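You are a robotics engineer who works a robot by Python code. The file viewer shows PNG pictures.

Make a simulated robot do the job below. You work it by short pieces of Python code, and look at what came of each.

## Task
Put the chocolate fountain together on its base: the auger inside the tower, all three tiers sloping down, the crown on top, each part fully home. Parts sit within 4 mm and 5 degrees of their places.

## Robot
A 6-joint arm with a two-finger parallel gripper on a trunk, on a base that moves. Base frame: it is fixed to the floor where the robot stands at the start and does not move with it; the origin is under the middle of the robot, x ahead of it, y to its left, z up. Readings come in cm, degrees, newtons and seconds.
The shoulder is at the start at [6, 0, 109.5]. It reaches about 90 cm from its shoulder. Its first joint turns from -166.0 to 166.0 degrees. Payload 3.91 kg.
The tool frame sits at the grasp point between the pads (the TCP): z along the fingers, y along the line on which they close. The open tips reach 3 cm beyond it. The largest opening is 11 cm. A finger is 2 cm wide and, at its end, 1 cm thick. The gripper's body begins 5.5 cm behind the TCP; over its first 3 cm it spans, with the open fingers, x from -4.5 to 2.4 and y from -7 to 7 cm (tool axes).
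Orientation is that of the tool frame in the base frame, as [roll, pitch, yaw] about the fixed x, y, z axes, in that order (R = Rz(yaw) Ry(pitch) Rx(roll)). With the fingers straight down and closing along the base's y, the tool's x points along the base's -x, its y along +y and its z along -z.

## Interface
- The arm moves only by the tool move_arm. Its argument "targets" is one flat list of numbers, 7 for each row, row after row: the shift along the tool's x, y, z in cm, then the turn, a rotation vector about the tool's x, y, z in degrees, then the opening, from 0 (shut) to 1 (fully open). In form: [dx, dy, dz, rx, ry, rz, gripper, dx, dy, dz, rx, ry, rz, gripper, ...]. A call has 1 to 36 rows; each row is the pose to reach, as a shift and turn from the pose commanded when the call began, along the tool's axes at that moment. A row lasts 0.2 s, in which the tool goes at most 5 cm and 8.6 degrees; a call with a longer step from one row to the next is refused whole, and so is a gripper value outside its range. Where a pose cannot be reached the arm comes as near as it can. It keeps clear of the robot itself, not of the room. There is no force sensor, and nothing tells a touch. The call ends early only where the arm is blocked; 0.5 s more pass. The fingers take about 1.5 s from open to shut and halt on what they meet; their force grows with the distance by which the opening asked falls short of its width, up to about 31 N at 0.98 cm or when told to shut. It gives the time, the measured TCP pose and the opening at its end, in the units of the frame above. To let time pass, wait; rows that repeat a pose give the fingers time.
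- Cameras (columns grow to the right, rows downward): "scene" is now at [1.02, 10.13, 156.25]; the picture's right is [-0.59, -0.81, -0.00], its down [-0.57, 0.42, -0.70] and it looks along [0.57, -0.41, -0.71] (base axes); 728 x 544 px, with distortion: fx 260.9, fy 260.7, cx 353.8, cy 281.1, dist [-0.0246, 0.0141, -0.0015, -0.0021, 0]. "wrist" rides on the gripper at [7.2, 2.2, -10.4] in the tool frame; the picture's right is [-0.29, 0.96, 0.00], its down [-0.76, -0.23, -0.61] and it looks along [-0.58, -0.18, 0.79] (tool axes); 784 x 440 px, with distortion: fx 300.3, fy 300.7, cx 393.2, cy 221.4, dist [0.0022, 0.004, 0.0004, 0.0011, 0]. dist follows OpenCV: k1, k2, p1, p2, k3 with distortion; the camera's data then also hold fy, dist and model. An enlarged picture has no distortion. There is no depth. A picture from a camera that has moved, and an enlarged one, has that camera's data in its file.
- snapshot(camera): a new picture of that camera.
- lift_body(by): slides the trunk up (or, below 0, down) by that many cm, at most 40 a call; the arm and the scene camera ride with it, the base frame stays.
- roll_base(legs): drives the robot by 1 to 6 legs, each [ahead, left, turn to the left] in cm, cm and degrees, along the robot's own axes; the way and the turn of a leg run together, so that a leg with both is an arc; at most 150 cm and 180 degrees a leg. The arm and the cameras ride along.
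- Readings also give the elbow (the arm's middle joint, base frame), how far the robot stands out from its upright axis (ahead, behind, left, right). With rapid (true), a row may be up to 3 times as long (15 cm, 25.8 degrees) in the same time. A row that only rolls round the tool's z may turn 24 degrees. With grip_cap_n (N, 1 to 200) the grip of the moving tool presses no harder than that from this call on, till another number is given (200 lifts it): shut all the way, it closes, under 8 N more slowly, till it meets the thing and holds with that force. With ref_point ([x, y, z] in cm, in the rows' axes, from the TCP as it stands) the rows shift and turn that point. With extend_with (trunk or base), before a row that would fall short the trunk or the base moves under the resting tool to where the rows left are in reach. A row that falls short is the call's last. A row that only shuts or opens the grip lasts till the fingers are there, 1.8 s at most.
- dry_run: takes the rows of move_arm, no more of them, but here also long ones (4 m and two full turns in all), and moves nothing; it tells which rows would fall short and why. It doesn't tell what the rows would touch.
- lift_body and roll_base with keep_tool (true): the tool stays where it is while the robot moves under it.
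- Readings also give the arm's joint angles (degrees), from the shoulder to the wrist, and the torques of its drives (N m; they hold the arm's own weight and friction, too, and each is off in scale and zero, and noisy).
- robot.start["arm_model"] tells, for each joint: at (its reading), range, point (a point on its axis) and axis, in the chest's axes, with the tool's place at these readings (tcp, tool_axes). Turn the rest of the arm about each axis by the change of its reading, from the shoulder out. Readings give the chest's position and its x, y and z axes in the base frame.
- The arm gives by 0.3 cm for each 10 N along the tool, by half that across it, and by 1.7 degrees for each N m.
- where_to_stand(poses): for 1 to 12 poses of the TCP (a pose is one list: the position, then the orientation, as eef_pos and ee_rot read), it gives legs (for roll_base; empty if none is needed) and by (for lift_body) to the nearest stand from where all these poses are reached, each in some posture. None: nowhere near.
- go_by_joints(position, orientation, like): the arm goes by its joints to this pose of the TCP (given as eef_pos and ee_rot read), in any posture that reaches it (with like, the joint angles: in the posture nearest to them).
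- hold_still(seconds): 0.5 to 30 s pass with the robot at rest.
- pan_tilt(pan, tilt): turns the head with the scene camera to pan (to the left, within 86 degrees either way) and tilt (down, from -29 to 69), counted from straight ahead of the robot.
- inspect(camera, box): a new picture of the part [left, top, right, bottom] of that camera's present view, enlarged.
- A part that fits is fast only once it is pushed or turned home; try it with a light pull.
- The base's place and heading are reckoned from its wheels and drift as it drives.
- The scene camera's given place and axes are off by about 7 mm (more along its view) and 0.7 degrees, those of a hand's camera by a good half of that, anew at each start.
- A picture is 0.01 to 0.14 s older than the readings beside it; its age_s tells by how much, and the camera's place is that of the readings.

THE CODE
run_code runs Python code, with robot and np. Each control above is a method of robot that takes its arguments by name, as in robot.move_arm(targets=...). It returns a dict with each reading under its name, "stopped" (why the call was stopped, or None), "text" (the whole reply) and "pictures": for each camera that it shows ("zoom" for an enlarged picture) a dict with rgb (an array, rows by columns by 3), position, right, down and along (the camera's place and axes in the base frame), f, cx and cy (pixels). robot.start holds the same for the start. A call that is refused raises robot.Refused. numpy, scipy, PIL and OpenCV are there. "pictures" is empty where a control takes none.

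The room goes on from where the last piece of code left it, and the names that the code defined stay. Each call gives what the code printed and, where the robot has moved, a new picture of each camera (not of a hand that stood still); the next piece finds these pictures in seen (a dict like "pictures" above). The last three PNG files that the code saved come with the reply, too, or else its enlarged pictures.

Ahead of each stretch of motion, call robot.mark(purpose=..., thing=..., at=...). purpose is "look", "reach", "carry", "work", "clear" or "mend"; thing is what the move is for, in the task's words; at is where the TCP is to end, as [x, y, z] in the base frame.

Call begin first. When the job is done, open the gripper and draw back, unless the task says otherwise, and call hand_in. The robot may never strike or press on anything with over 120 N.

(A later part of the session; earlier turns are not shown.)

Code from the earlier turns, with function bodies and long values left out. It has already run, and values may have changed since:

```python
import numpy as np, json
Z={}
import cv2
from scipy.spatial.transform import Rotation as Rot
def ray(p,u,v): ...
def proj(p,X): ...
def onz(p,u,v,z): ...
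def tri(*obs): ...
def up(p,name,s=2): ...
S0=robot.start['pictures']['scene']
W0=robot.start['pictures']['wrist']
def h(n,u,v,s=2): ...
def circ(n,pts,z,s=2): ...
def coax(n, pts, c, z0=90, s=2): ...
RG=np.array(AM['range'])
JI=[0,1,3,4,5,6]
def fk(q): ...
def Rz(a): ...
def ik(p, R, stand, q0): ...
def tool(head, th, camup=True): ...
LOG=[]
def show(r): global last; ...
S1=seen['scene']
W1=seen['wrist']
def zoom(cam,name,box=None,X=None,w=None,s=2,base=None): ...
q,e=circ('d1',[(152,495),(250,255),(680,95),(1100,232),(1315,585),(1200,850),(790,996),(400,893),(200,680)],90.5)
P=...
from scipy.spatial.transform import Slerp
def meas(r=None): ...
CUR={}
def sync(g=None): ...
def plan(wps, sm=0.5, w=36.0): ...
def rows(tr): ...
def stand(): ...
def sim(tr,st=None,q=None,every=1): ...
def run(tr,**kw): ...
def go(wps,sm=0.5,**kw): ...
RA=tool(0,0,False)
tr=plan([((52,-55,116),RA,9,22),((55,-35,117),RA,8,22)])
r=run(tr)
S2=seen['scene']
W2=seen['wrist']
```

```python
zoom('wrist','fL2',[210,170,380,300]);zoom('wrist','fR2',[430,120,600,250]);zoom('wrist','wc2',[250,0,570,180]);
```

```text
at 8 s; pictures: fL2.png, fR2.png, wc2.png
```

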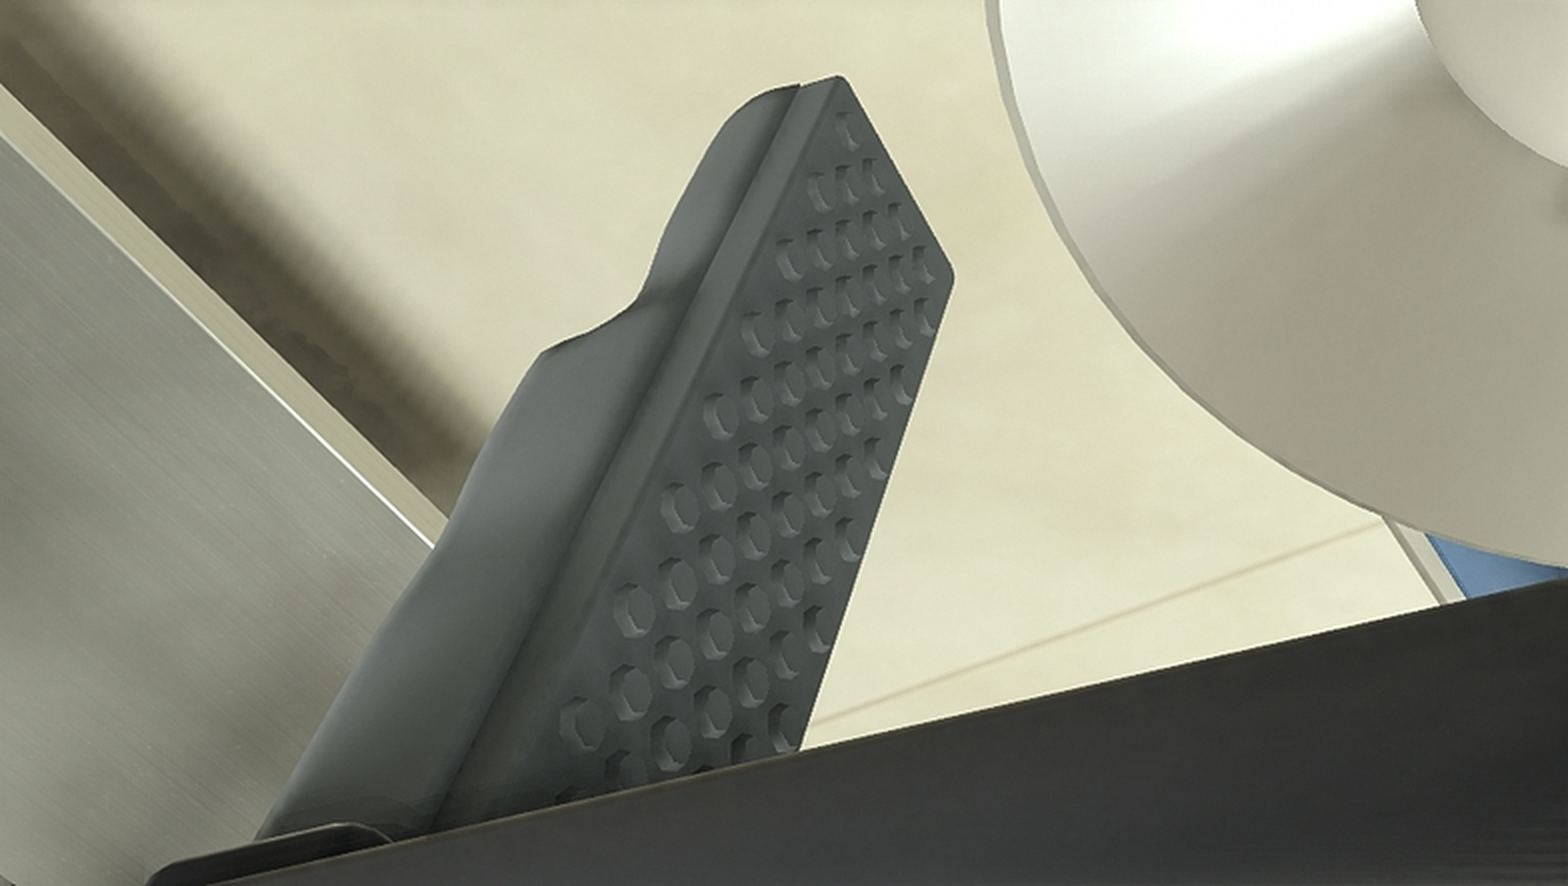

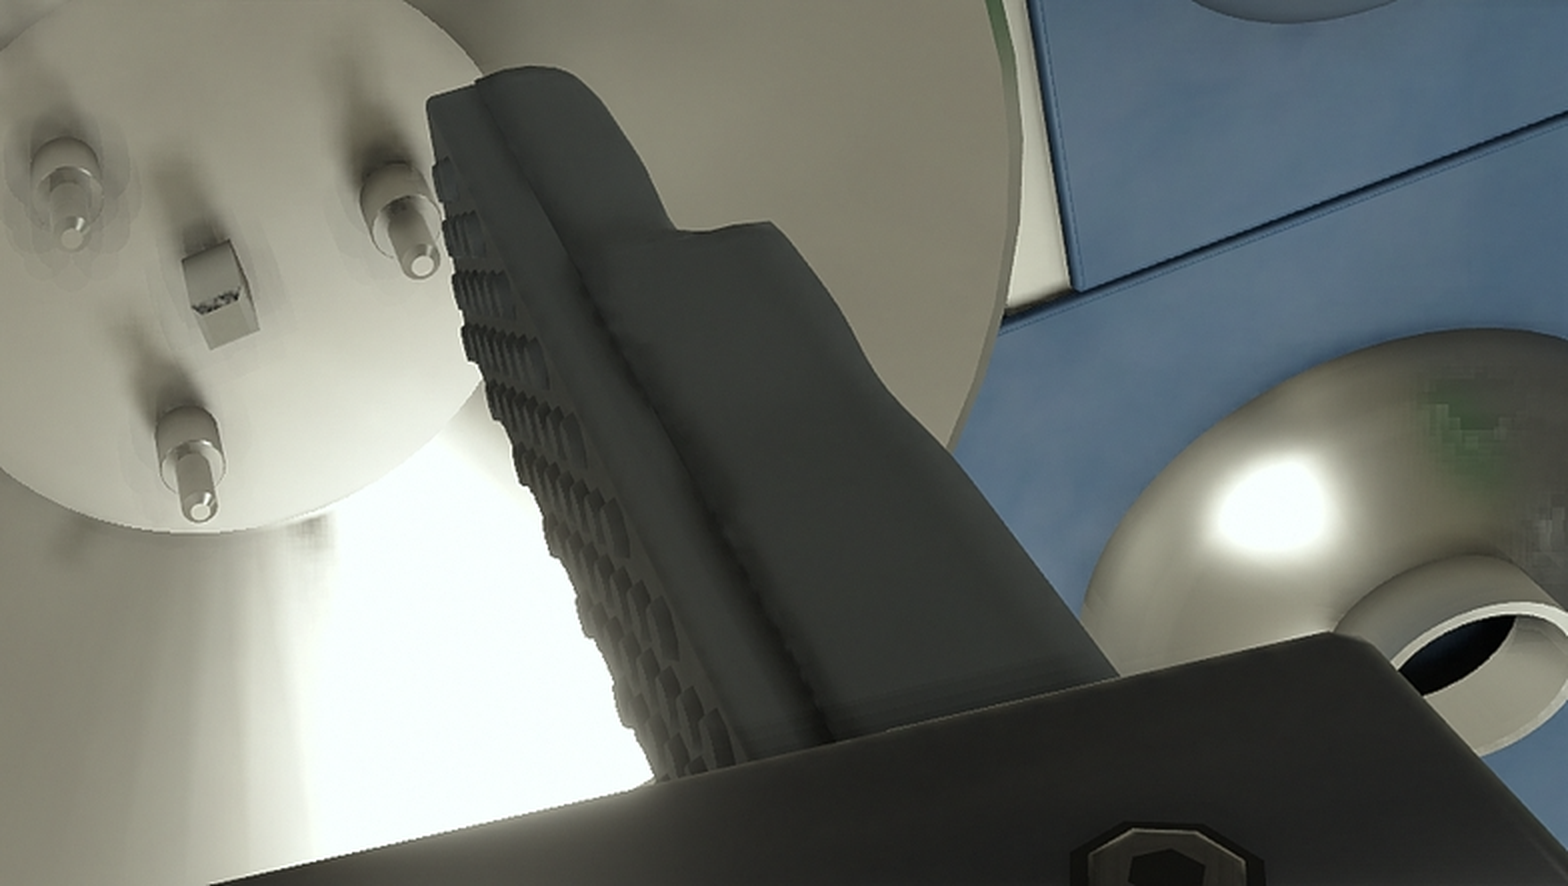

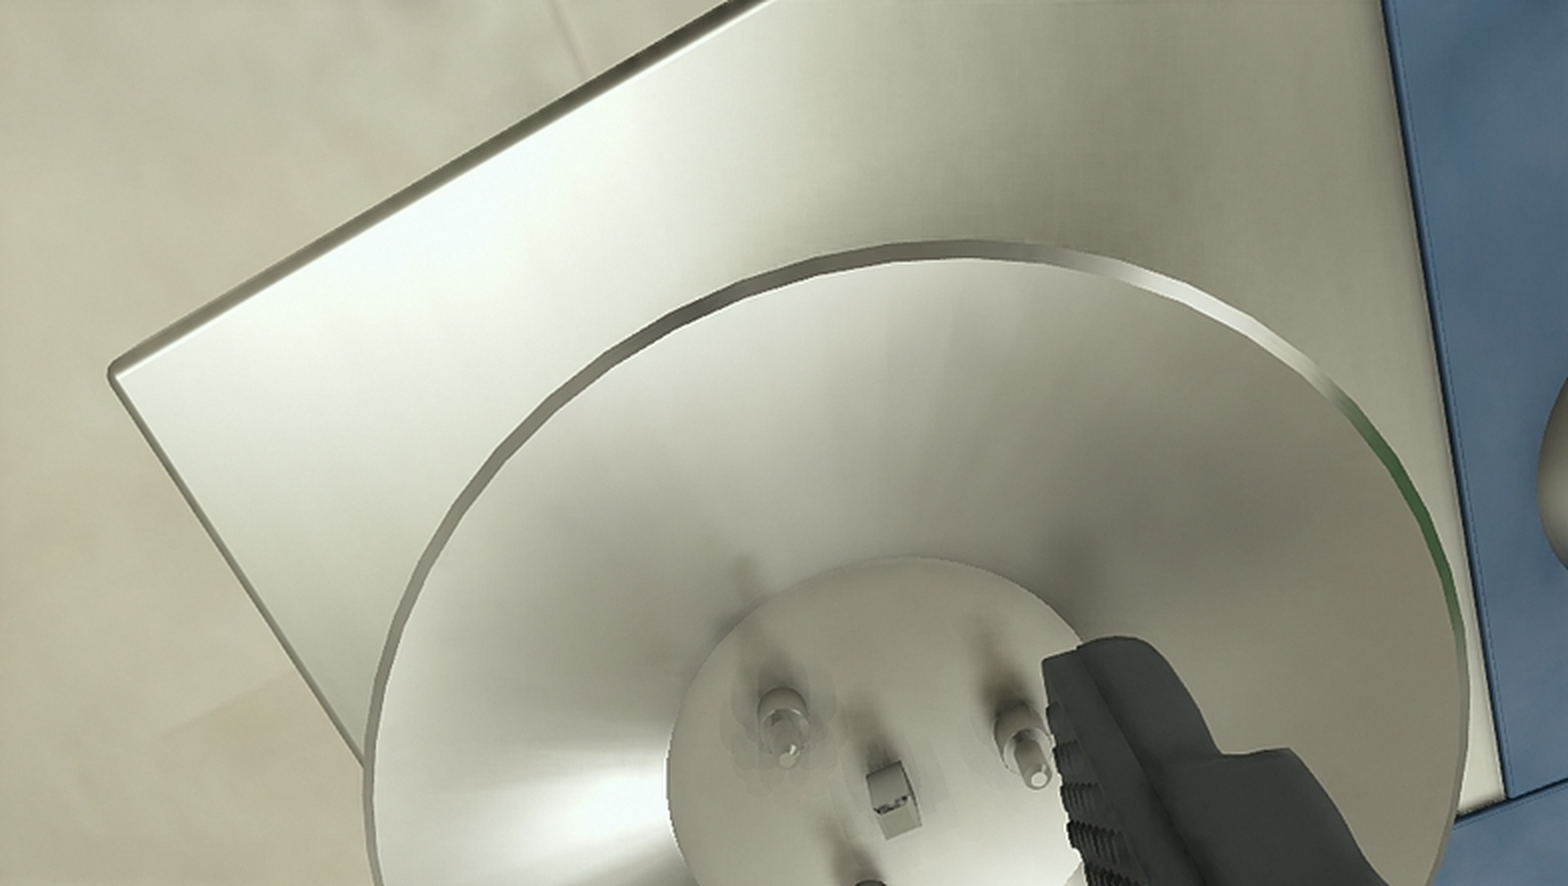

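```python
zoom('wrist','sc2',[140,285,280,365]);zoom('scene','d2',[366,278,406,308]);zoom('scene','m2',[275,225,420,365])
np.set_printoptions(precision=4)
for p in (S1,S2):print(p['position'],p['right'],p['along'])
for r_,W in ((robot.start,W0),(LOG[1],W1),(LOG[2],W2)):
    p,R=meas(r_);print(R.T@(W['position']-p),R.T@W['right'],R.T@W['down'],R.T@W['along'])
np.set_printoptions(precision=2)
```

```text
[ 12.55 -26.83 155.84] [ 0.0834 -0.9965 -0.0002] [ 0.6657  0.0559 -0.7441]
[ 12.6  -26.71 155.83] [ 0.0836 -0.9965  0.0005] [ 0.6655  0.0554 -0.7444]
[  7.308    2.1928 -10.4528] [-0.2915  0.9566 -0.0014] [-0.7618 -0.233  -0.6045] [-0.5786 -0.1752  0.7966]
[  7.1516   2.27   -10.5425] [-0.2934  0.956  -0.001 ] [-0.7606 -0.234  -0.6056] [-0.5791 -0.177   0.7958]
[  7.2098   2.134  -10.5412] [-0.2897  0.9571  0.0023] [-0.7612 -0.2289 -0.6066] [-0.58   -0.1775  0.7949]
at 8 s; pictures: sc2.png, d2.png, m2.png
```

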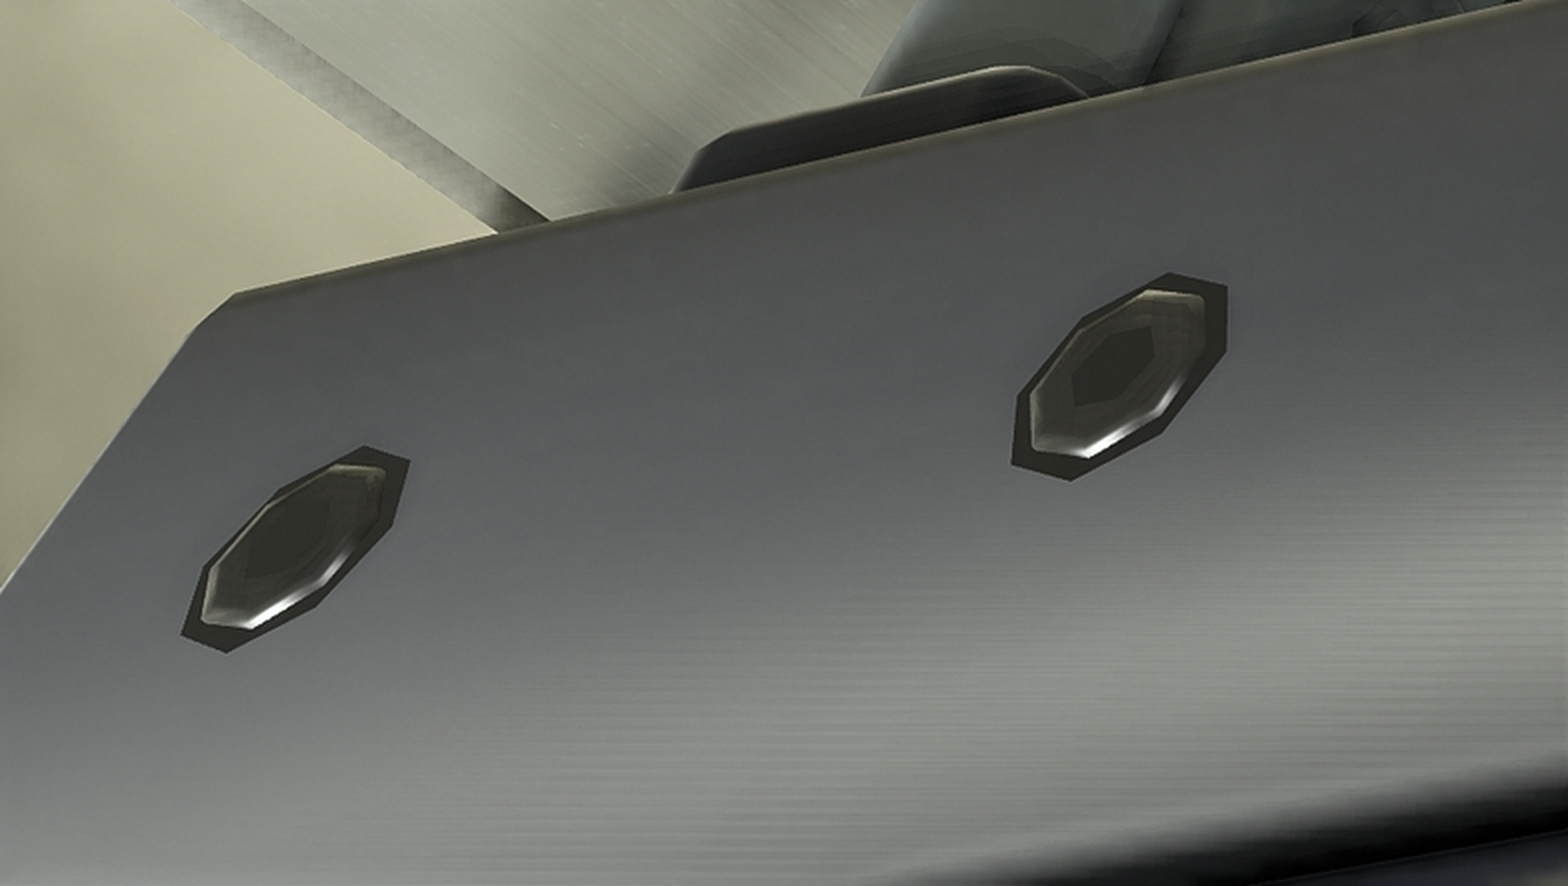

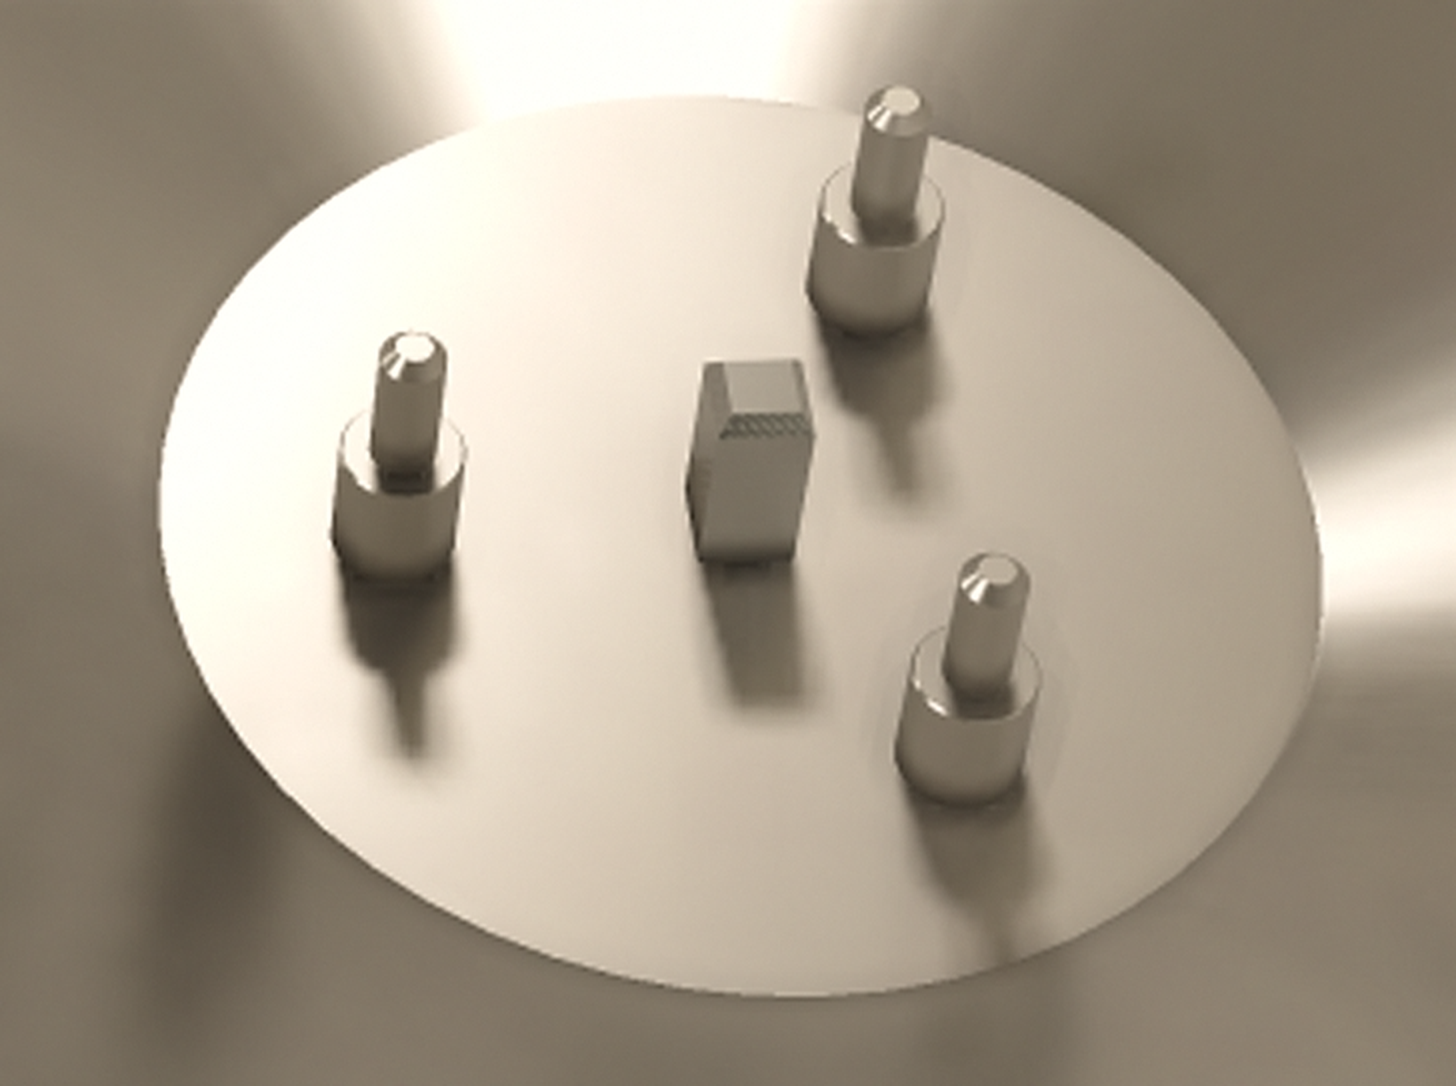

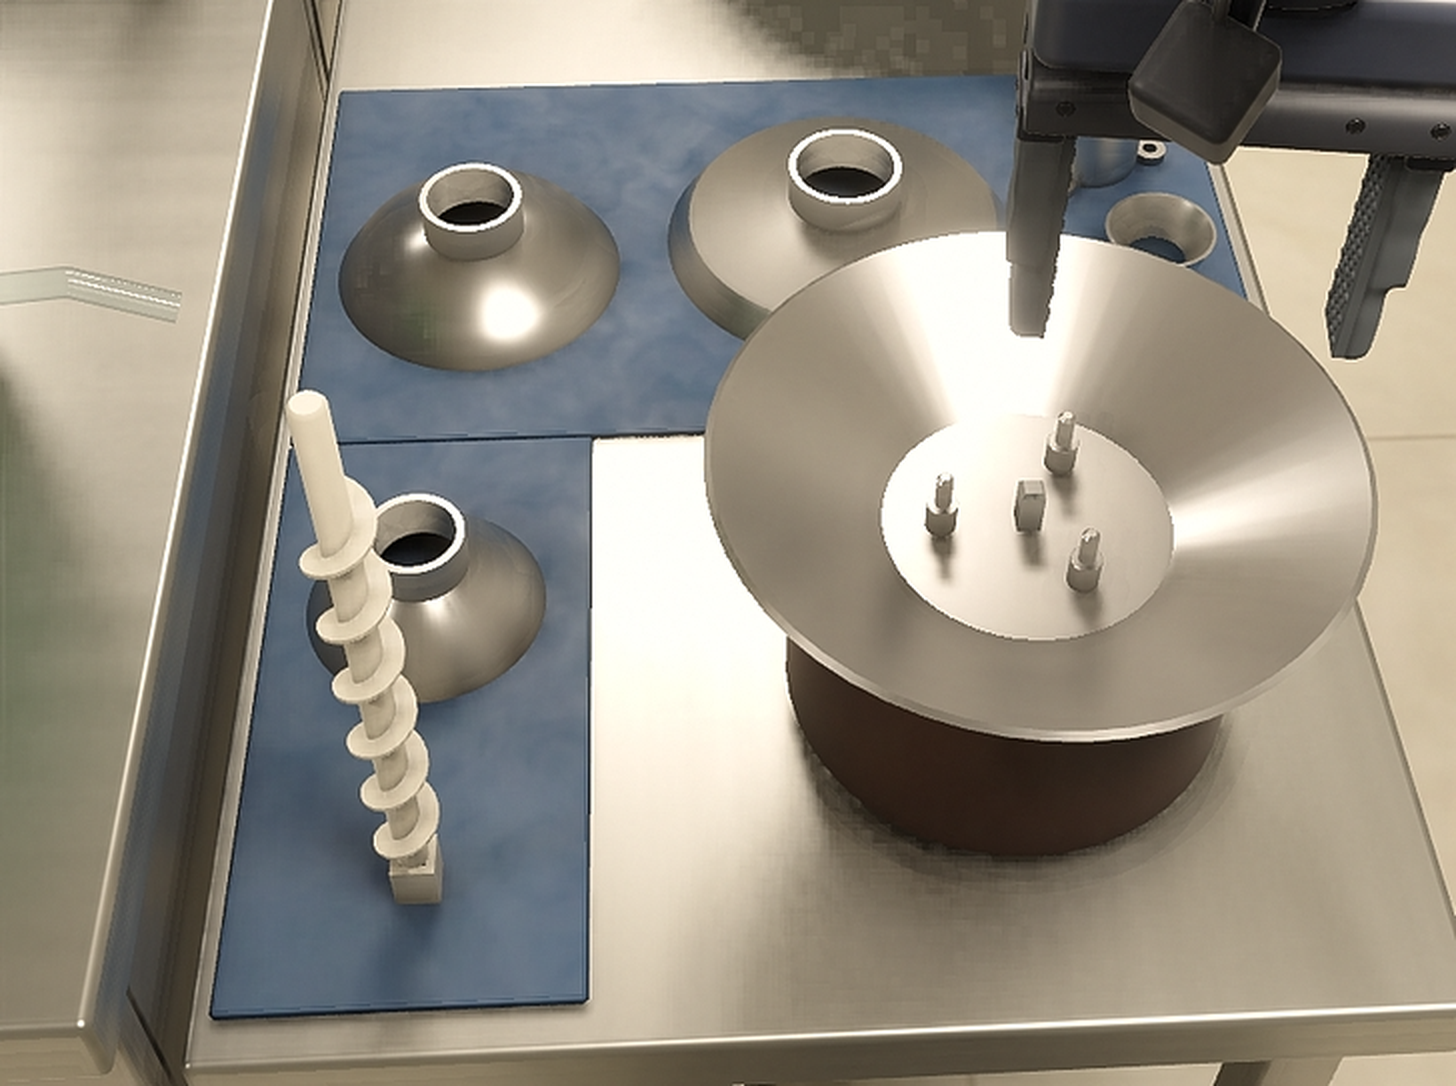

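```python
import time
def camR(p):
    return Rot.from_matrix(np.stack([p['right'],p['down'],p['along']],1)).as_matrix()
M0p=np.array([7.2,2.2,-10.45]);M0R=Rot.from_matrix(np.array([[-0.2915,0.9566,0],[-0.7612,-0.232,-0.6056],[-0.5792,-0.1766,0.7958]]).T).as_matrix()
FR={};PAR={};PRI={};OBS=[]
def par(n,v,s=None):
    PAR[n]=np.array(v,float)
    if s is not None: PRI[n]=(np.array(v,float),np.array(s,float)*np.ones(len(v)))
def frame(k,r,S,W,st,pics):
    p,R=meas(r)
    if W is not None:
        R2=camR(W)@M0R.T;R=Rot.from_matrix([R,R2]).mean().as_matrix();p=(p+W['position']-R@M0p)/2
    FR[k]=dict(p=p,R=R,Sp=np.array(S['position']),SR=camR(S),st=st,gap=r['finger_gap'])
    par('T%s'%k,np.zeros(6),[.045]*3+[.08]*3);par('S%s'%k,np.zeros(6),[.06]*3+[.06]*3)
    if 'st%s'%st not in PAR: par('st%s'%st,np.zeros(3),[1e-3]*3 if st==1 else [2,2,1.5])
    for n in pics:
        Z[n]['fr']=k
        Z[n]['cam']='scene' if np.linalg.norm(Z[n]['position']-S['position'])<1 else 'wrist'
def rv(a): return cv2.Rodrigues(np.radians(np.array(a,float)))[0]
def stT(P,st):
    s=P['st%s'%st];R=rv([0,0,s[2]]);c=np.array([67.,-33,0])
    return R,c-R@c+np.array([s[0],s[1],0])
def poses(P,k):
    F=FR[k];A,b=stT(P,F['st']);t=P['T%s'%k];s=P['S%s'%k]
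    Tp=A@(F['p']+t[:3])+b;TR=A@rv(t[3:])@F['R']
    cw=P['Cw'];cs=P['Cs']
    Wp=Tp+TR@(M0p+cw[:3]);WR=TR@M0R@rv(cw[3:])
    Sp=A@(F['Sp']+s[:3]+F['SR']@cs[:3])+b;SR=A@rv(s[3:])@F['SR']@rv(cs[3:])
    return dict(tool=(Tp,TR),wrist=(Wp,WR),scene=(Sp,SR),gap=F['gap'])
def nrm(n,uv,s=2):
    uv=(np.atleast_2d(np.array(uv,float))+.5)/s-.5;p=Z[n]
    return np.c_[(uv[:,0]-p['cx'])/p['f'],(uv[:,1]-p['cy'])/p['f'],np.ones(len(uv))]
def pt(n,uv,fn,sg=.15,s=2,tag=None):
    if isinstance(fn,str): tag=fn;fn=(lambda nm:lambda P,F:P[nm])(fn)
    OBS.append(dict(t='p',n=n,x=nrm(n,uv,s),fn=fn,sg=sg/280,tag=tag or ''))
def ci(n,uv,fn,sg=.2,s=2,tag=''):
    OBS.append(dict(t='c',n=n,x=nrm(n,uv,s),fn=fn,sg=sg/280,tag=tag))
def resid(P,obs,cache=None):
    cache={};out=[]
    for o in obs:
        k=Z[o['n']]['fr']
        if k not in cache: cache[k]=poses(P,k)
        F=cache[k];cp,cR=F[Z[o['n']]['cam']]
        if o['t']=='p':
            X=(o['fn'](P,F)-cp)@cR;out.append((X[:2]/X[2]-o['x'][0,:2])/o['sg'])
        elif o['t']=='c':
            g=o['fn'](P,F);c,r=g[0],g[1];nn=g[2] if len(g)>2 else np.array([0,0,1.])
            d=o['x']@cR.T;t=((c-cp)@nn)/(d@nn);Xp=cp+d*t[:,None]-c;rad=np.linalg.norm(Xp,axis=1);u=Xp/rad[:,None]
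            gx=t*(u@cR[:,0]-(u*d).sum(1)*(nn@cR[:,0])/(d@nn));gy=t*(u@cR[:,1]-(u*d).sum(1)*(nn@cR[:,1])/(d@nn))
            out.append((rad-r)/np.hypot(gx,gy)/o['sg'])
        elif o['t']=='l':   # silhouette of a cylinder (point, axis, radius)
            c,r,a=o['fn'](P,F);d=o['x']@cR.T;m=np.cross(d,a);m/=np.linalg.norm(m,axis=1)[:,None]
            out.append((np.abs(m@(c-cp))-r)/np.linalg.norm(c-cp)/o['sg'])
    return out
def solve(names=None,obs=None,rep=2.5):
    names=names or list(PAR);obs=obs or OBS;sz=np.cumsum([0]+[len(PAR[n]) for n in names])
    def un(x):
        P=dict(PAR)
        for i,n in enumerate(names):P[n]=x[sz[i]:sz[i+1]]
        return P
    def f(x):
        P=un(x);return np.concatenate(resid(P,obs)+[(P[n]-PRI[n][0])/PRI[n][1] for n in names if n in PRI])
    x=np.concatenate([PAR[n] for n in names])
    for it in range(12):
        r=f(x);J=np.stack([(f(x+1e-5*e)-r)/1e-5 for e in np.eye(len(x))],1)
        w=1/np.sqrt(np.maximum(1,np.abs(r)/2.5)) if it>0 else np.ones(len(r))
        H=(J*w[:,None]).T@(J*w[:,None])+1e-4*np.eye(len(x));dx=-np.linalg.solve(H,(J*w[:,None]).T@(r*w));x=x+dx
        if np.abs(dx).max()<3e-3:break
    PAR.update(un(x));C=np.linalg.inv(H);sd=np.sqrt(np.diag(C))
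    global SD;SD={n:sd[sz[i]:sz[i+1]] for i,n in enumerate(names)}
    print('it',it,'rms',np.sqrt(np.mean(f(x)**2)).round(2))
    for o,r in zip(obs,resid(PAR,obs)):
        if np.abs(r).max()>rep: print('  big',o['n'],o['tag'],r.round(1))
def pr(*ns):
    for n in ns: print(n,PAR[n],'+-',SD.get(n))
par('Cw',np.zeros(6),[.3]*3+[.3]*3);par('Cs',np.zeros(6),[.5,.5,.9]+[.5]*3)
frame(0,robot.start,S0,W0,0,['base','tower','tiers','auger','w1','w2','tab','tl','tm','ts'])
frame(1,LOG[1],S1,W1,1,['b1','a1','card','d1','s1','wb1'])
frame(2,LOG[2],S2,W2,1,['wd2','wa2','h2','fL2','fR2','wc2','sc2','d2','m2'])
# hand marks
par('scr',[2.4,3.2,5.8,-6.5],[.3,2,2,2]);par('tip',[1,3,.05],[.05,.1,.08])
def H(fn): return lambda P,F:F['tool'][0]+F['tool'][1]@np.array(fn(P,F))
def scr(i): return H(lambda P,F:[P['scr'][0],np.sign(i)*P['scr'][abs(i)],P['scr'][3]])
def tip(sx,sy): return H(lambda P,F:[sx*P['tip'][0],sy*(F['gap']/2+P['tip'][2]),P['tip'][1]])
pt('w1',(452,589),scr(1),.4,tag='s+1');pt('w1',(831,510),scr(2),.4,tag='s+2');pt('w2',(1151,775),scr(2),.4,tag='s+2')
pt('sc2',(1120,376),scr(-1),.4,tag='s-1');pt('sc2',(296,549),scr(-2),.4,tag='s-2')
pt('h2',(379,653),scr(2),tag='s+2');pt('h2',(829,681),scr(-1),tag='s-1');pt('h2',(961,689),scr(-2),tag='s-2')
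pt('fL2',(841,72),tip(1,-1),.5,tag='t+-');pt('fL2',(957,274),tip(-1,-1),.5,tag='t--');pt('fR2',(425,99),tip(1,1),.5,tag='t++');pt('w2',(787,181),tip(1,1),.5,tag='t++')
pt('h2',(792,1040),tip(1,-1),.3,tag='t+-');pt('h2',(345,1009),tip(1,1),.3,tag='t++')
# fountain base: x,y,yaw of first pin, pin circle, z floor, z drive, z pin, r floor
par('B',[67,-32.8,97.4,3.67,90.5,92.7,93.6,6.11])
def pin(i): return lambda P,F:np.array([P['B'][0]+P['B'][3]*np.cos(np.radians(P['B'][2]+120*i)),P['B'][1]+P['B'][3]*np.sin(np.radians(P['B'][2]+120*i)),P['B'][6]])
drv=lambda P,F:P['B'][[0,1,5]]
flo=lambda P,F:(P['B'][[0,1,4]],P['B'][7])
for n,L in dict(d1=[(405,347),(988,569),(891,100)],d2=[(414,348),(996,571),(900,102)],wd2=[(1033,456),(554,419),(730,793)]).items():
    for i,uv in enumerate(L): pt(n,uv,pin(i),.1,tag='pin%d'%i)
pt('wb1',(1456,751),pin(2),tag='pin2')
for i,uv in enumerate([(585,491),(821,456),(659,348)]): pt('base',uv,pin(i),.25,tag='pin%d'%i)
pt('d1',(756,385.5),drv,tag='drv');pt('d2',(765,387),drv,tag='drv');pt('wd2',(763,538),drv,.25,tag='drv')
ci('d1',[(152,495),(680,95),(1315,585),(790,996)],flo,tag='floor');ci('d2',[(160,495),(690,96),(1323,585),(800,997)],flo,tag='floor')
ci('wd2',[(324,460),(790,33),(720,823)],flo,tag='floor');ci('wb1',[(986,615),(1180,746)],flo,tag='floor');ci('base',[(467,520),(690,377),(917,520),(690,669)],flo,.3,tag='floor')
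# auger: x,y,top z ; mat z
par('A',[53.7,-8.3,109.7]);par('zm',[80.]);par('sock',[.92,7.3,2.4])
def sock(i,top=0): return lambda P,F:np.array([P['A'][0]+P['sock'][0]*1.4142*np.cos(np.radians(P['sock'][1]+45+90*i)),P['A'][1]+P['sock'][0]*1.4142*np.sin(np.radians(P['sock'][1]+45+90*i)),P['zm'][0]+top*P['sock'][2]])
pt('a1',(562,97),'A');pt('auger',(664,129),'A');pt('w1',(1464,811),'A',.4);pt('m2',(306,403),'A',.2)
pt('s1',(621,863),sock(1));pt('s1',(797,856),sock(2));pt('s1',(592,746),sock(1,1));pt('s1',(771,739),sock(2,1));pt('s1',(780,584),sock(3,1))
pt('auger',(811,936),sock(1),.2);pt('auger',(860,903),sock(2),.2)
# tiers: x,y,r out,r in,r rim
par('Ts',[68.6,-5.6,2.31,1.95,5.6]);par('Tm',[91.6,-3.9,2.69,2.31,7.65]);par('Tl',[96,-23.5,3.03,2.65,9.76]);par('zc',[5.27])
def col(t,j=2): return lambda P,F:(np.array([P[t][0],P[t][1],P['zm'][0]+(P['zc'][0] if j<4 else 0)]),P[t][j])
ci('ts',[(446,335),(630,206),(755,295),(570,432)],col('Ts'));ci('ts',[(470,333),(625,223),(731,300),(575,413)],col('Ts',3));ci('ts',[(300,600),(590,824),(1023,500)],col('Ts',4))
ci('wa2',[(427,510),(596,357),(664,425),(497,584)],col('Ts'),.3);ci('wa2',[(157,490),(520,140),(672,290),(315,648)],col('Ts',4),.3)
ci('a1',[(765,255),(843,320),(752,395)],col('Ts'));ci('a1',[(985,435),(566,465),(790,621)],col('Ts',4))
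ci('tm',[(474,402),(670,273),(798,348),(600,479)],col('Tm'));ci('tm',[(497,398),(665,287),(775,350),(603,464)],col('Tm',3));ci('tm',[(263,690),(610,908),(1157,540)],col('Tm',4))
ci('m2',[(419,200),(473,163),(523,196),(468,233)],col('Tm'),.3);ci('m2',[(339,282),(470,369),(620,262)],col('Tm',4),.3)
ci('tl',[(521,450),(700,334),(849,410),(660,527)],col('Tl'));ci('tl',[(542,447),(700,346),(829,412),(665,514)],col('Tl',3));ci('tl',[(218,710),(640,981)],col('Tl',4))
ci('m2',[(788,166),(843,128),(903,167),(847,204)],col('Tl'),.3)
par('cR',[52.4,-51.5,79.6]);pt('w2',(92,684),'cR',.3);pt('tab',(1229,229),'cR',.3);pt('wc2',(114,376),'cR',.3)
par('cL',[45.3,-.5,79.6]);pt('w2',(1503,142),'cL',.3);pt('tab',(391,876),'cL',.3);pt('m2',(191,1067),'cL',.3)
par('cC',[42,.3,89.6]);pt('w1',(1320,60),'cC',.3);pt('tab',(371,810),'cC',.3);pt('m2',(80,1024),'cC',.3)
t0=time.time();solve();print(time.time()-t0)
pr('Cw','Cs','st0','scr','tip','B','A','zm','sock','Ts','Tm','Tl','zc','cR','cL','cC','T2','S2')
```

```text
it 3 rms 0.32
1.0852165222167969
Cw [-0.28  0.34 -0.06  0.   -0.03  0.38] +- [0.05 0.02 0.12 0.1  0.09 0.06]
Cs [-0.62  0.16  1.08 -0.02  0.58 -0.33] +- [0.13 0.12 0.26 0.09 0.1  0.1 ]
st0 [ 0.26 -0.55 -0.16] +- [0.15 0.1  0.1 ]
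scr [ 2.33  2.51  4.57 -6.41] +- [0.04 0.02 0.03 0.11]
tip [0.97 2.99 0.07] +- [0.02 0.09 0.03]
B [ 66.25 -32.85  97.8    3.58  91.24  93.45  94.21   5.97] +- [0.09 0.06 0.15 0.02 0.16 0.16 0.16 0.02]
A [ 53.42  -8.99 109.84] +- [0.1  0.12 0.13]
zm [80.69] +- [0.21]
sock [0.89 7.48 2.38] +- [0.02 1.03 0.07]
Ts [67.66 -6.45  2.25  1.89  5.45] +- [0.12 0.13 0.02 0.04 0.03]
Tm [89.85 -4.91  2.63  2.24  7.44] +- [0.2  0.16 0.04 0.04 0.05]
Tl [ 94.15 -23.97   2.98   2.59   9.45] +- [0.22 0.12 0.04 0.05 0.09]
zc [5.15] +- [0.05]
cR [ 52.12 -51.96  79.93] +- [0.1  0.13 0.27]
cL [45.14 -1.46 80.  ] +- [0.15 0.17 0.24]
cC [42.16 -0.57 89.81] +- [0.14 0.17 0.19]
T2 [-0.01  0.   -0.    0.03  0.02  0.03] +- [0.04 0.04 0.04 0.06 0.07 0.07]
S2 [ 0.    0.    0.01 -0.01  0.   -0.  ] +- [0.05 0.05 0.05 0.05 0.04 0.05]
at 8 s; pictures: none, as the robot has not moved
```

```python
sync(8.)
tr=plan([((53.9,-16,117),RA,5,22),((53.42,-9,116),RA,4.5,14),((53.42,-9,108.5),RA,4.5,9)],sm=.5)
sim(tr,every=3)
r=run(tr)
```

```text
0 [ 55. -34. 117.] [-13.  16.  83.  -0.  81.  13.] dq 1.0 el [ 23. -41. 145.] wr [ 55. -34. 137.]  
3 [ 54.4 -23.3 117. ] [-27.  20.  77.   0.  83.  27.] dq 5.0 el [ 25. -38. 145.] wr [ 54. -23. 137.]  
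6 [ 53.7 -12.8 116.5] [-39.  29.  66.   0.  85.  39.] dq 3.0 el [ 28. -33. 143.] wr [ 54. -13. 137.]  
9 [ 53.4  -9.  113.3] [-42.  33.  65.   0.  82.  42.] dq 2.0 el [ 29. -31. 142.] wr [ 53.  -9. 134.]  
12 [ 53.4  -9.  108.9] [-42.  35.  70.   0.  75.  42.] dq 1.0 el [ 30. -30. 141.] wr [ 53.  -9. 129.]  
13 [ 53.4  -9.  108.5] [-42.  36.  70.   0.  74.  42.] dq 1.0 el [ 30. -30. 141.] wr [ 53.  -9. 129.]  
{'stopped': None, 'time_s': 11.2, 'eef_pos': [53.44, -8.98, 108.74], 'ee_rot': [180.0, -0.2, -179.9], 'finger_gap': 4.49, 'joint angles': [-42.2, 35.3, 0.0, 69.9, 0.1, 74.8, 41.8], 'joint torques': [-0.05, -17.48, -0.45, -6.98, -0.02, -0.08, 0.05], 'robot x, y, heading': [10.07, -42.99, -0.0], 'chest position': [10.23, -42.61, 109.61]}
off [0.02 0.02 0.24] [-0.   0.2  0.1]
at 11 s; pictures: scene, wrist
```

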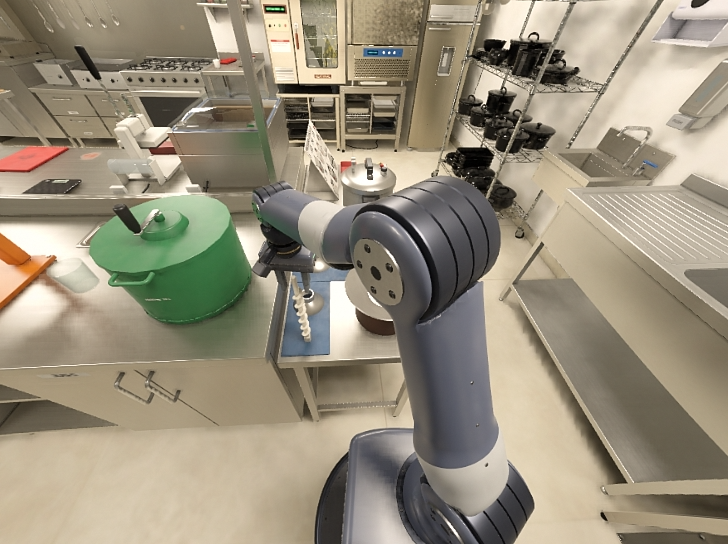

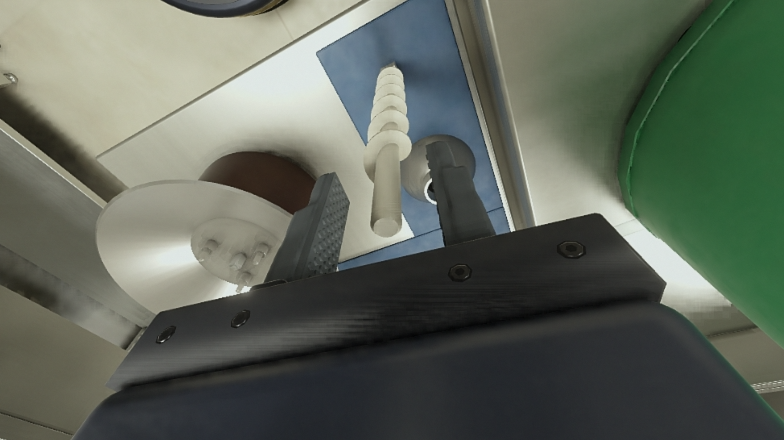

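```python
S3=seen['scene'];W3=seen['wrist']
zoom('wrist','wt3',[300,130,480,250]);zoom('wrist','ws3',[350,45,430,90]);zoom('wrist','wd3',[170,205,330,300])
frame(3,last,S3,W3,1,['wt3','ws3','wd3'])
```

```text
at 11 s; pictures: wt3.png, ws3.png, wd3.png
```

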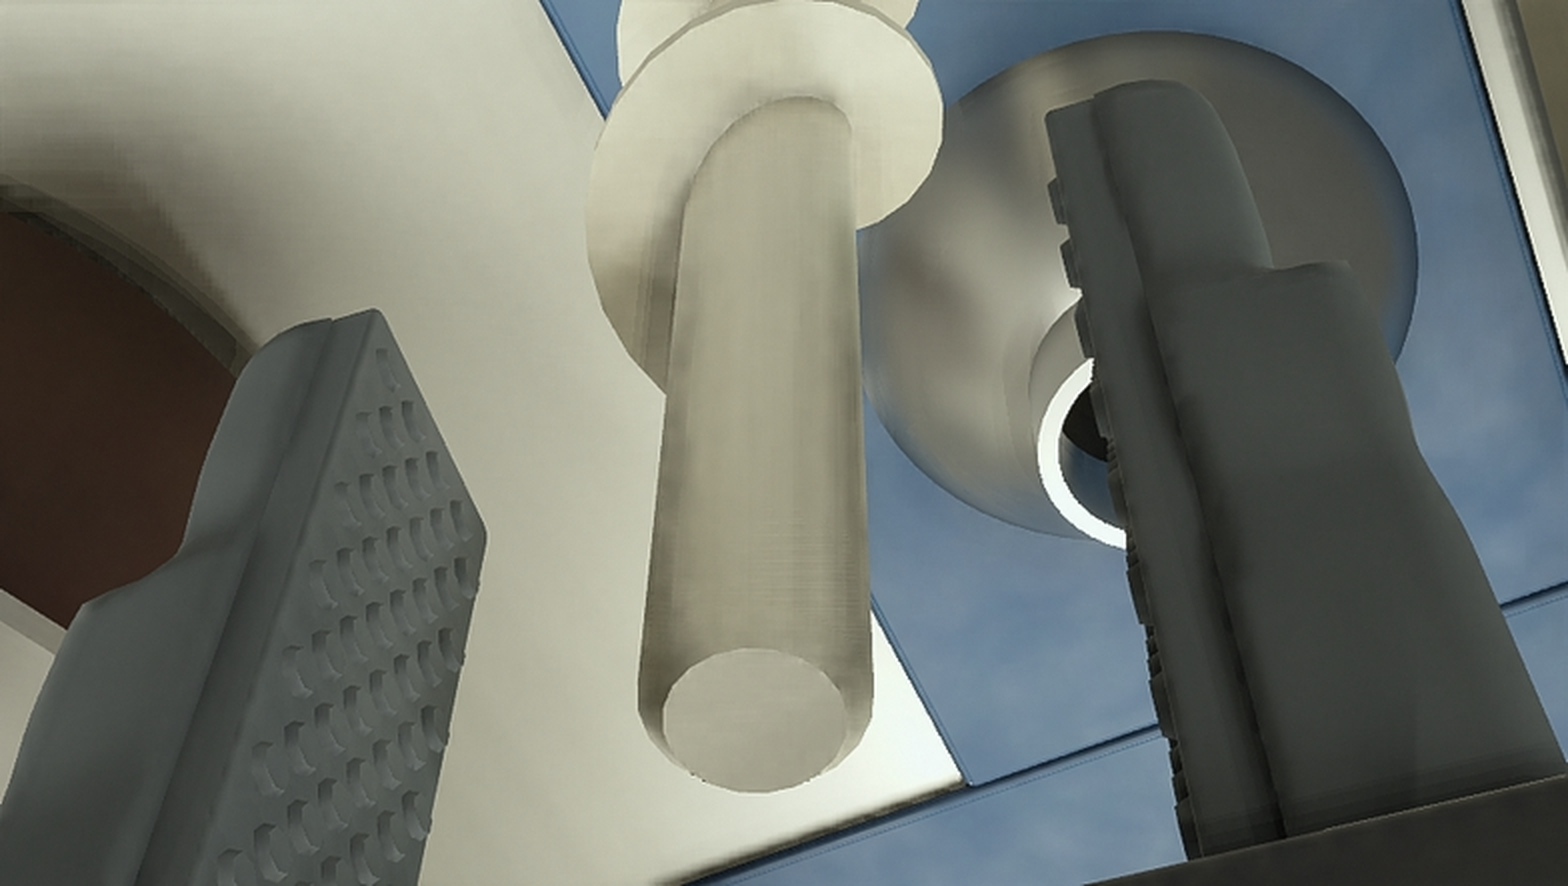

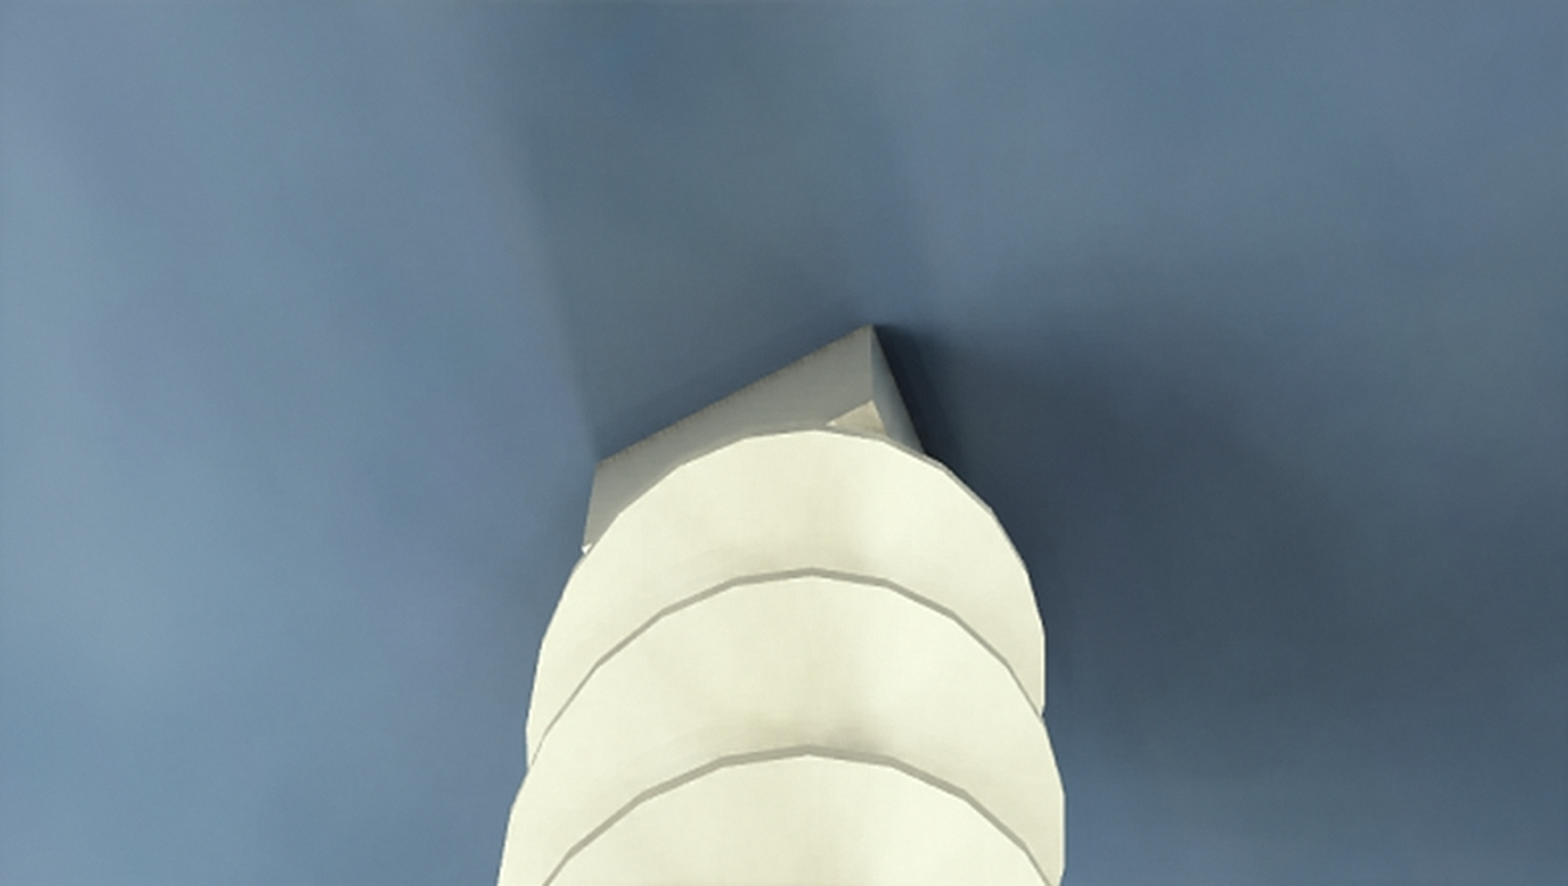

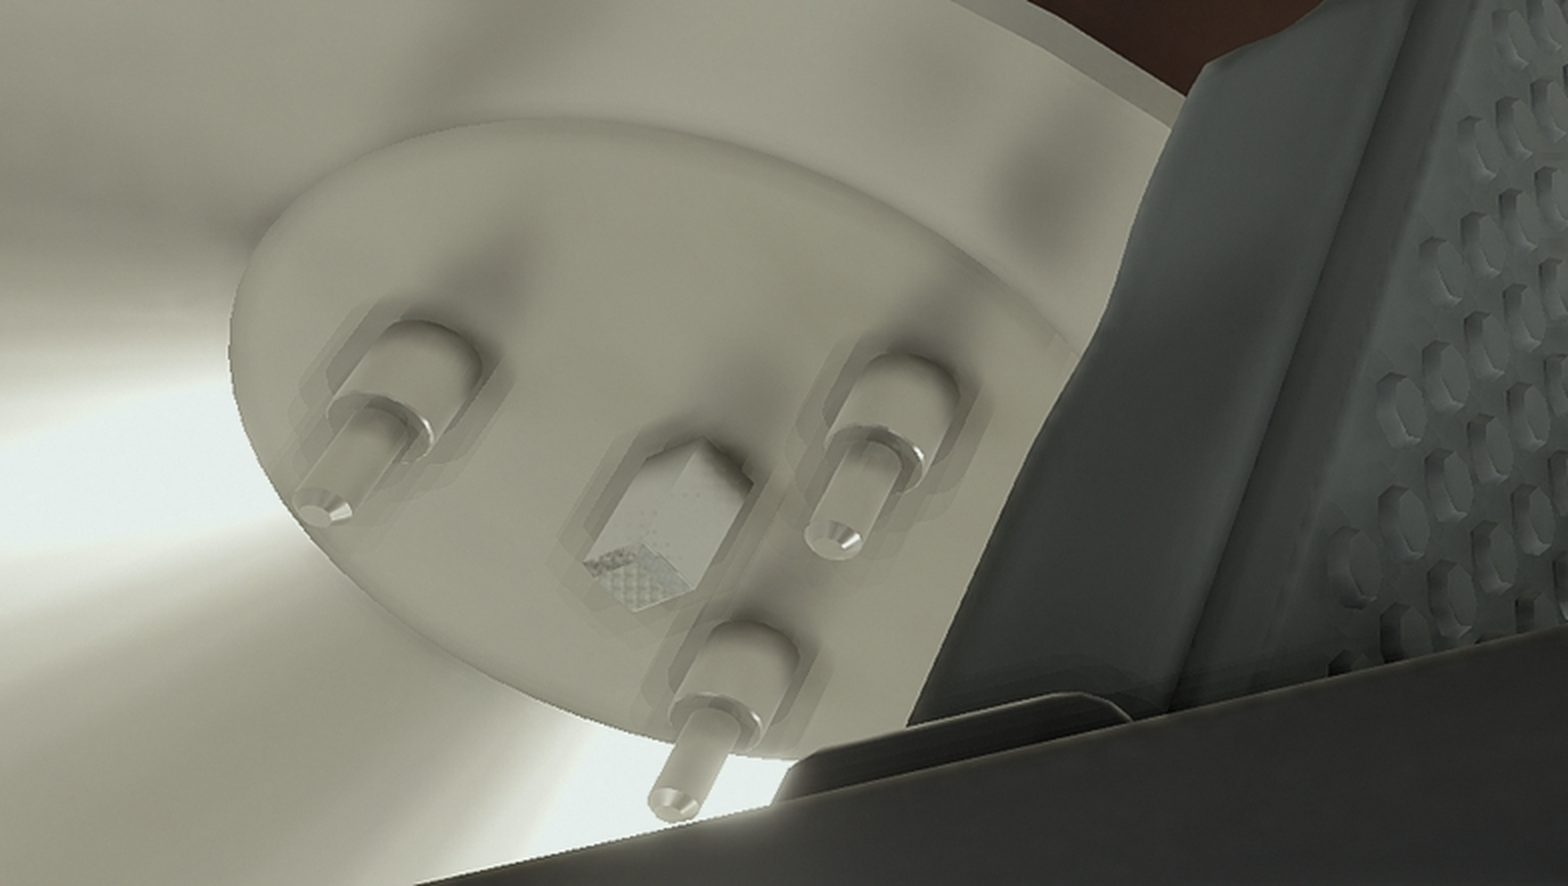

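```python
for i,uv in enumerate([(826,545),(316,515),(668,809)]): pt('wd3',uv,pin(i),.15,tag='pin%d'%i)
ci('wd3',[(229,350),(550,118)],flo,.3,tag='floor')
pt('wt3',(755,720),'A',.2);pt('ws3',(872,325),sock(1),.1);pt('ws3',(597,463),sock(2),.1);pt('ws3',(874,400),sock(1,1),.1)
pt('wt3',(377,306),tip(1,-1),.5,tag='t+-');pt('wt3',(488,535),tip(-1,-1),.5,tag='t--');pt('wt3',(1044,112),tip(1,1),.5,tag='t++')
par('ra',[.65])
OBS.append(dict(t='l',n='wt3',x=nrm('wt3',[(665,410),(641,680),(858,260),(873,680)]),fn=lambda P,F:(P['A'],P['ra'][0],np.array([0,0,1.])),sg=.3/280,tag='shaft'))
par('mc',[75,-15,80.6]);pt('wt3',(968,786),'mc',.4);pt('fR2',(1080,291),'mc',.4);pt('a1',(1062,159),'mc',.3);pt('auger',(540,351),'mc',.3)
solve()
pr('Cw','Cs','tip','B','A','ra','zm','sock','T3')
F=poses(PAR,3);Tp,TR=F['tool'];print(Tp,TR.T@(PAR['A']-Tp),TR.T@(np.r_[PAR['A'][:2],PAR['zm']]-Tp))
```

```text
it 2 rms 0.35
Cw [-0.27  0.35 -0.07 -0.01 -0.07  0.38] +- [0.04 0.02 0.11 0.07 0.07 0.05]
Cs [-0.72  0.17  0.99 -0.01  0.66 -0.26] +- [0.1  0.11 0.15 0.08 0.08 0.08]
tip [0.98 2.99 0.07] +- [0.01 0.09 0.02]
B [ 66.25 -32.87  97.77   3.58  91.23  93.44  94.21   5.97] +- [0.06 0.05 0.12 0.01 0.13 0.13 0.12 0.02]
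A [ 53.5   -8.93 109.79] +- [0.06 0.04 0.12]
ra [0.65] +- [0.01]
zm [80.61] +- [0.15]
sock [0.89 7.29 2.34] +- [0.01 0.41 0.05]
T3 [-0.01  0.    0.01 -0.05 -0.02  0.06] +- [0.04 0.04 0.04 0.05 0.06 0.06]
[ 53.38  -9.02 108.68] [-0.12  0.09 -1.12] [-0.16  0.14 28.07]
at 11 s; pictures: none, as the robot has not moved
```

```python
r=run([(CUR['p'],CUR['R'],0.)],grip_cap_n=22)
if 0.9<r['finger_gap']<1.5:
    tgt=CUR['p']+np.r_[PAR['B'][:2]-PAR['A'][:2],0];tgt[2]=122.6
    robot.mark(purpose='carry',thing='auger',at=[66.2,-32.9,119.3])
    p0=CUR['p'].copy()
    tr=plan([(p0+[0,0,3],None,0,7),(p0+[.8,-1.5,15],None,0,18),((57.5,-16.5,127.5),None,0,18),((tgt[0]-1,tgt[1]+2,127),None,0,18),(tgt+[0,0,2],None,0,9),(tgt,None,0,5)],sm=.5)
    for p,_,_ in tr: print(p.round(1),round(np.linalg.norm(p[:2]-PAR['B'][:2]),1),round(p[2]-28.07,1))
    r=run(tr)
```

```text
{'stopped': None, 'time_s': 12.9, 'eef_pos': [53.44, -8.99, 108.79], 'ee_rot': [180.0, -0.1, -179.8], 'finger_gap': 1.18, 'joint angles': [-42.2, 35.2, 0.0, 70.1, 0.1, 74.6, 41.8], 'joint torques': [-0.46, -15.78, -0.49, -6.73, -0.03, -0.11, 0.02], 'robot x, y, heading': [10.07, -42.99, -0.0], 'chest position': [10.22, -42.61, 109.62]}
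off [0.02 0.01 0.29] [-0.   0.1  0.2]
[ 53.4  -9.  108.8] 27.1 80.7
[ 53.4  -9.  109.6] 27.1 81.6
[ 53.5  -9.1 111.3] 27.0 83.2
[ 53.6  -9.3 113.8] 26.8 85.7
[ 53.8  -9.7 116.8] 26.3 88.7
[ 54.  -10.2 120.3] 25.8 92.2
[ 54.7 -11.3 123.2] 24.4 95.1
[ 55.8 -13.4 125.4] 22.1 97.3
[ 57.3 -16.1 126.7] 19.0 98.7
[ 58.8 -19.  127.3] 15.7 99.3
[ 60.5 -22.1 127.3] 12.2 99.2
[ 62.2 -25.3 127.2] 8.6 99.1
[ 63.8 -28.3 127. ] 5.2 99.0
[ 65.  -30.7 126.5] 2.5 98.4
[ 65.7 -32.  125.6] 1.0 97.5
[ 66.1 -32.7 124.5] 0.3 96.4
[ 66.2 -32.9 123.4] 0.1 95.4
[ 66.2 -32.9 122.8] 0.1 94.7
[ 66.2 -32.9 122.6] 0.1 94.5
{'stopped': None, 'time_s': 17.2, 'eef_pos': [66.17, -32.79, 122.69], 'ee_rot': [180.0, 0.0, -179.8], 'finger_gap': 1.18, 'joint angles': [-11.2, 32.9, 0.0, 49.5, 0.1, 97.5, 10.9], 'joint torques': [-0.03, -17.74, 0.17, -8.39, 0.03, 0.03, 0.01], 'robot x, y, heading': [10.07, -43.0, -0.0], 'chest position': [10.25, -42.74, 109.58]}
off [-0.    0.15  0.09] [0.  0.  0.2]
at 17 s; pictures: scene, wrist
```

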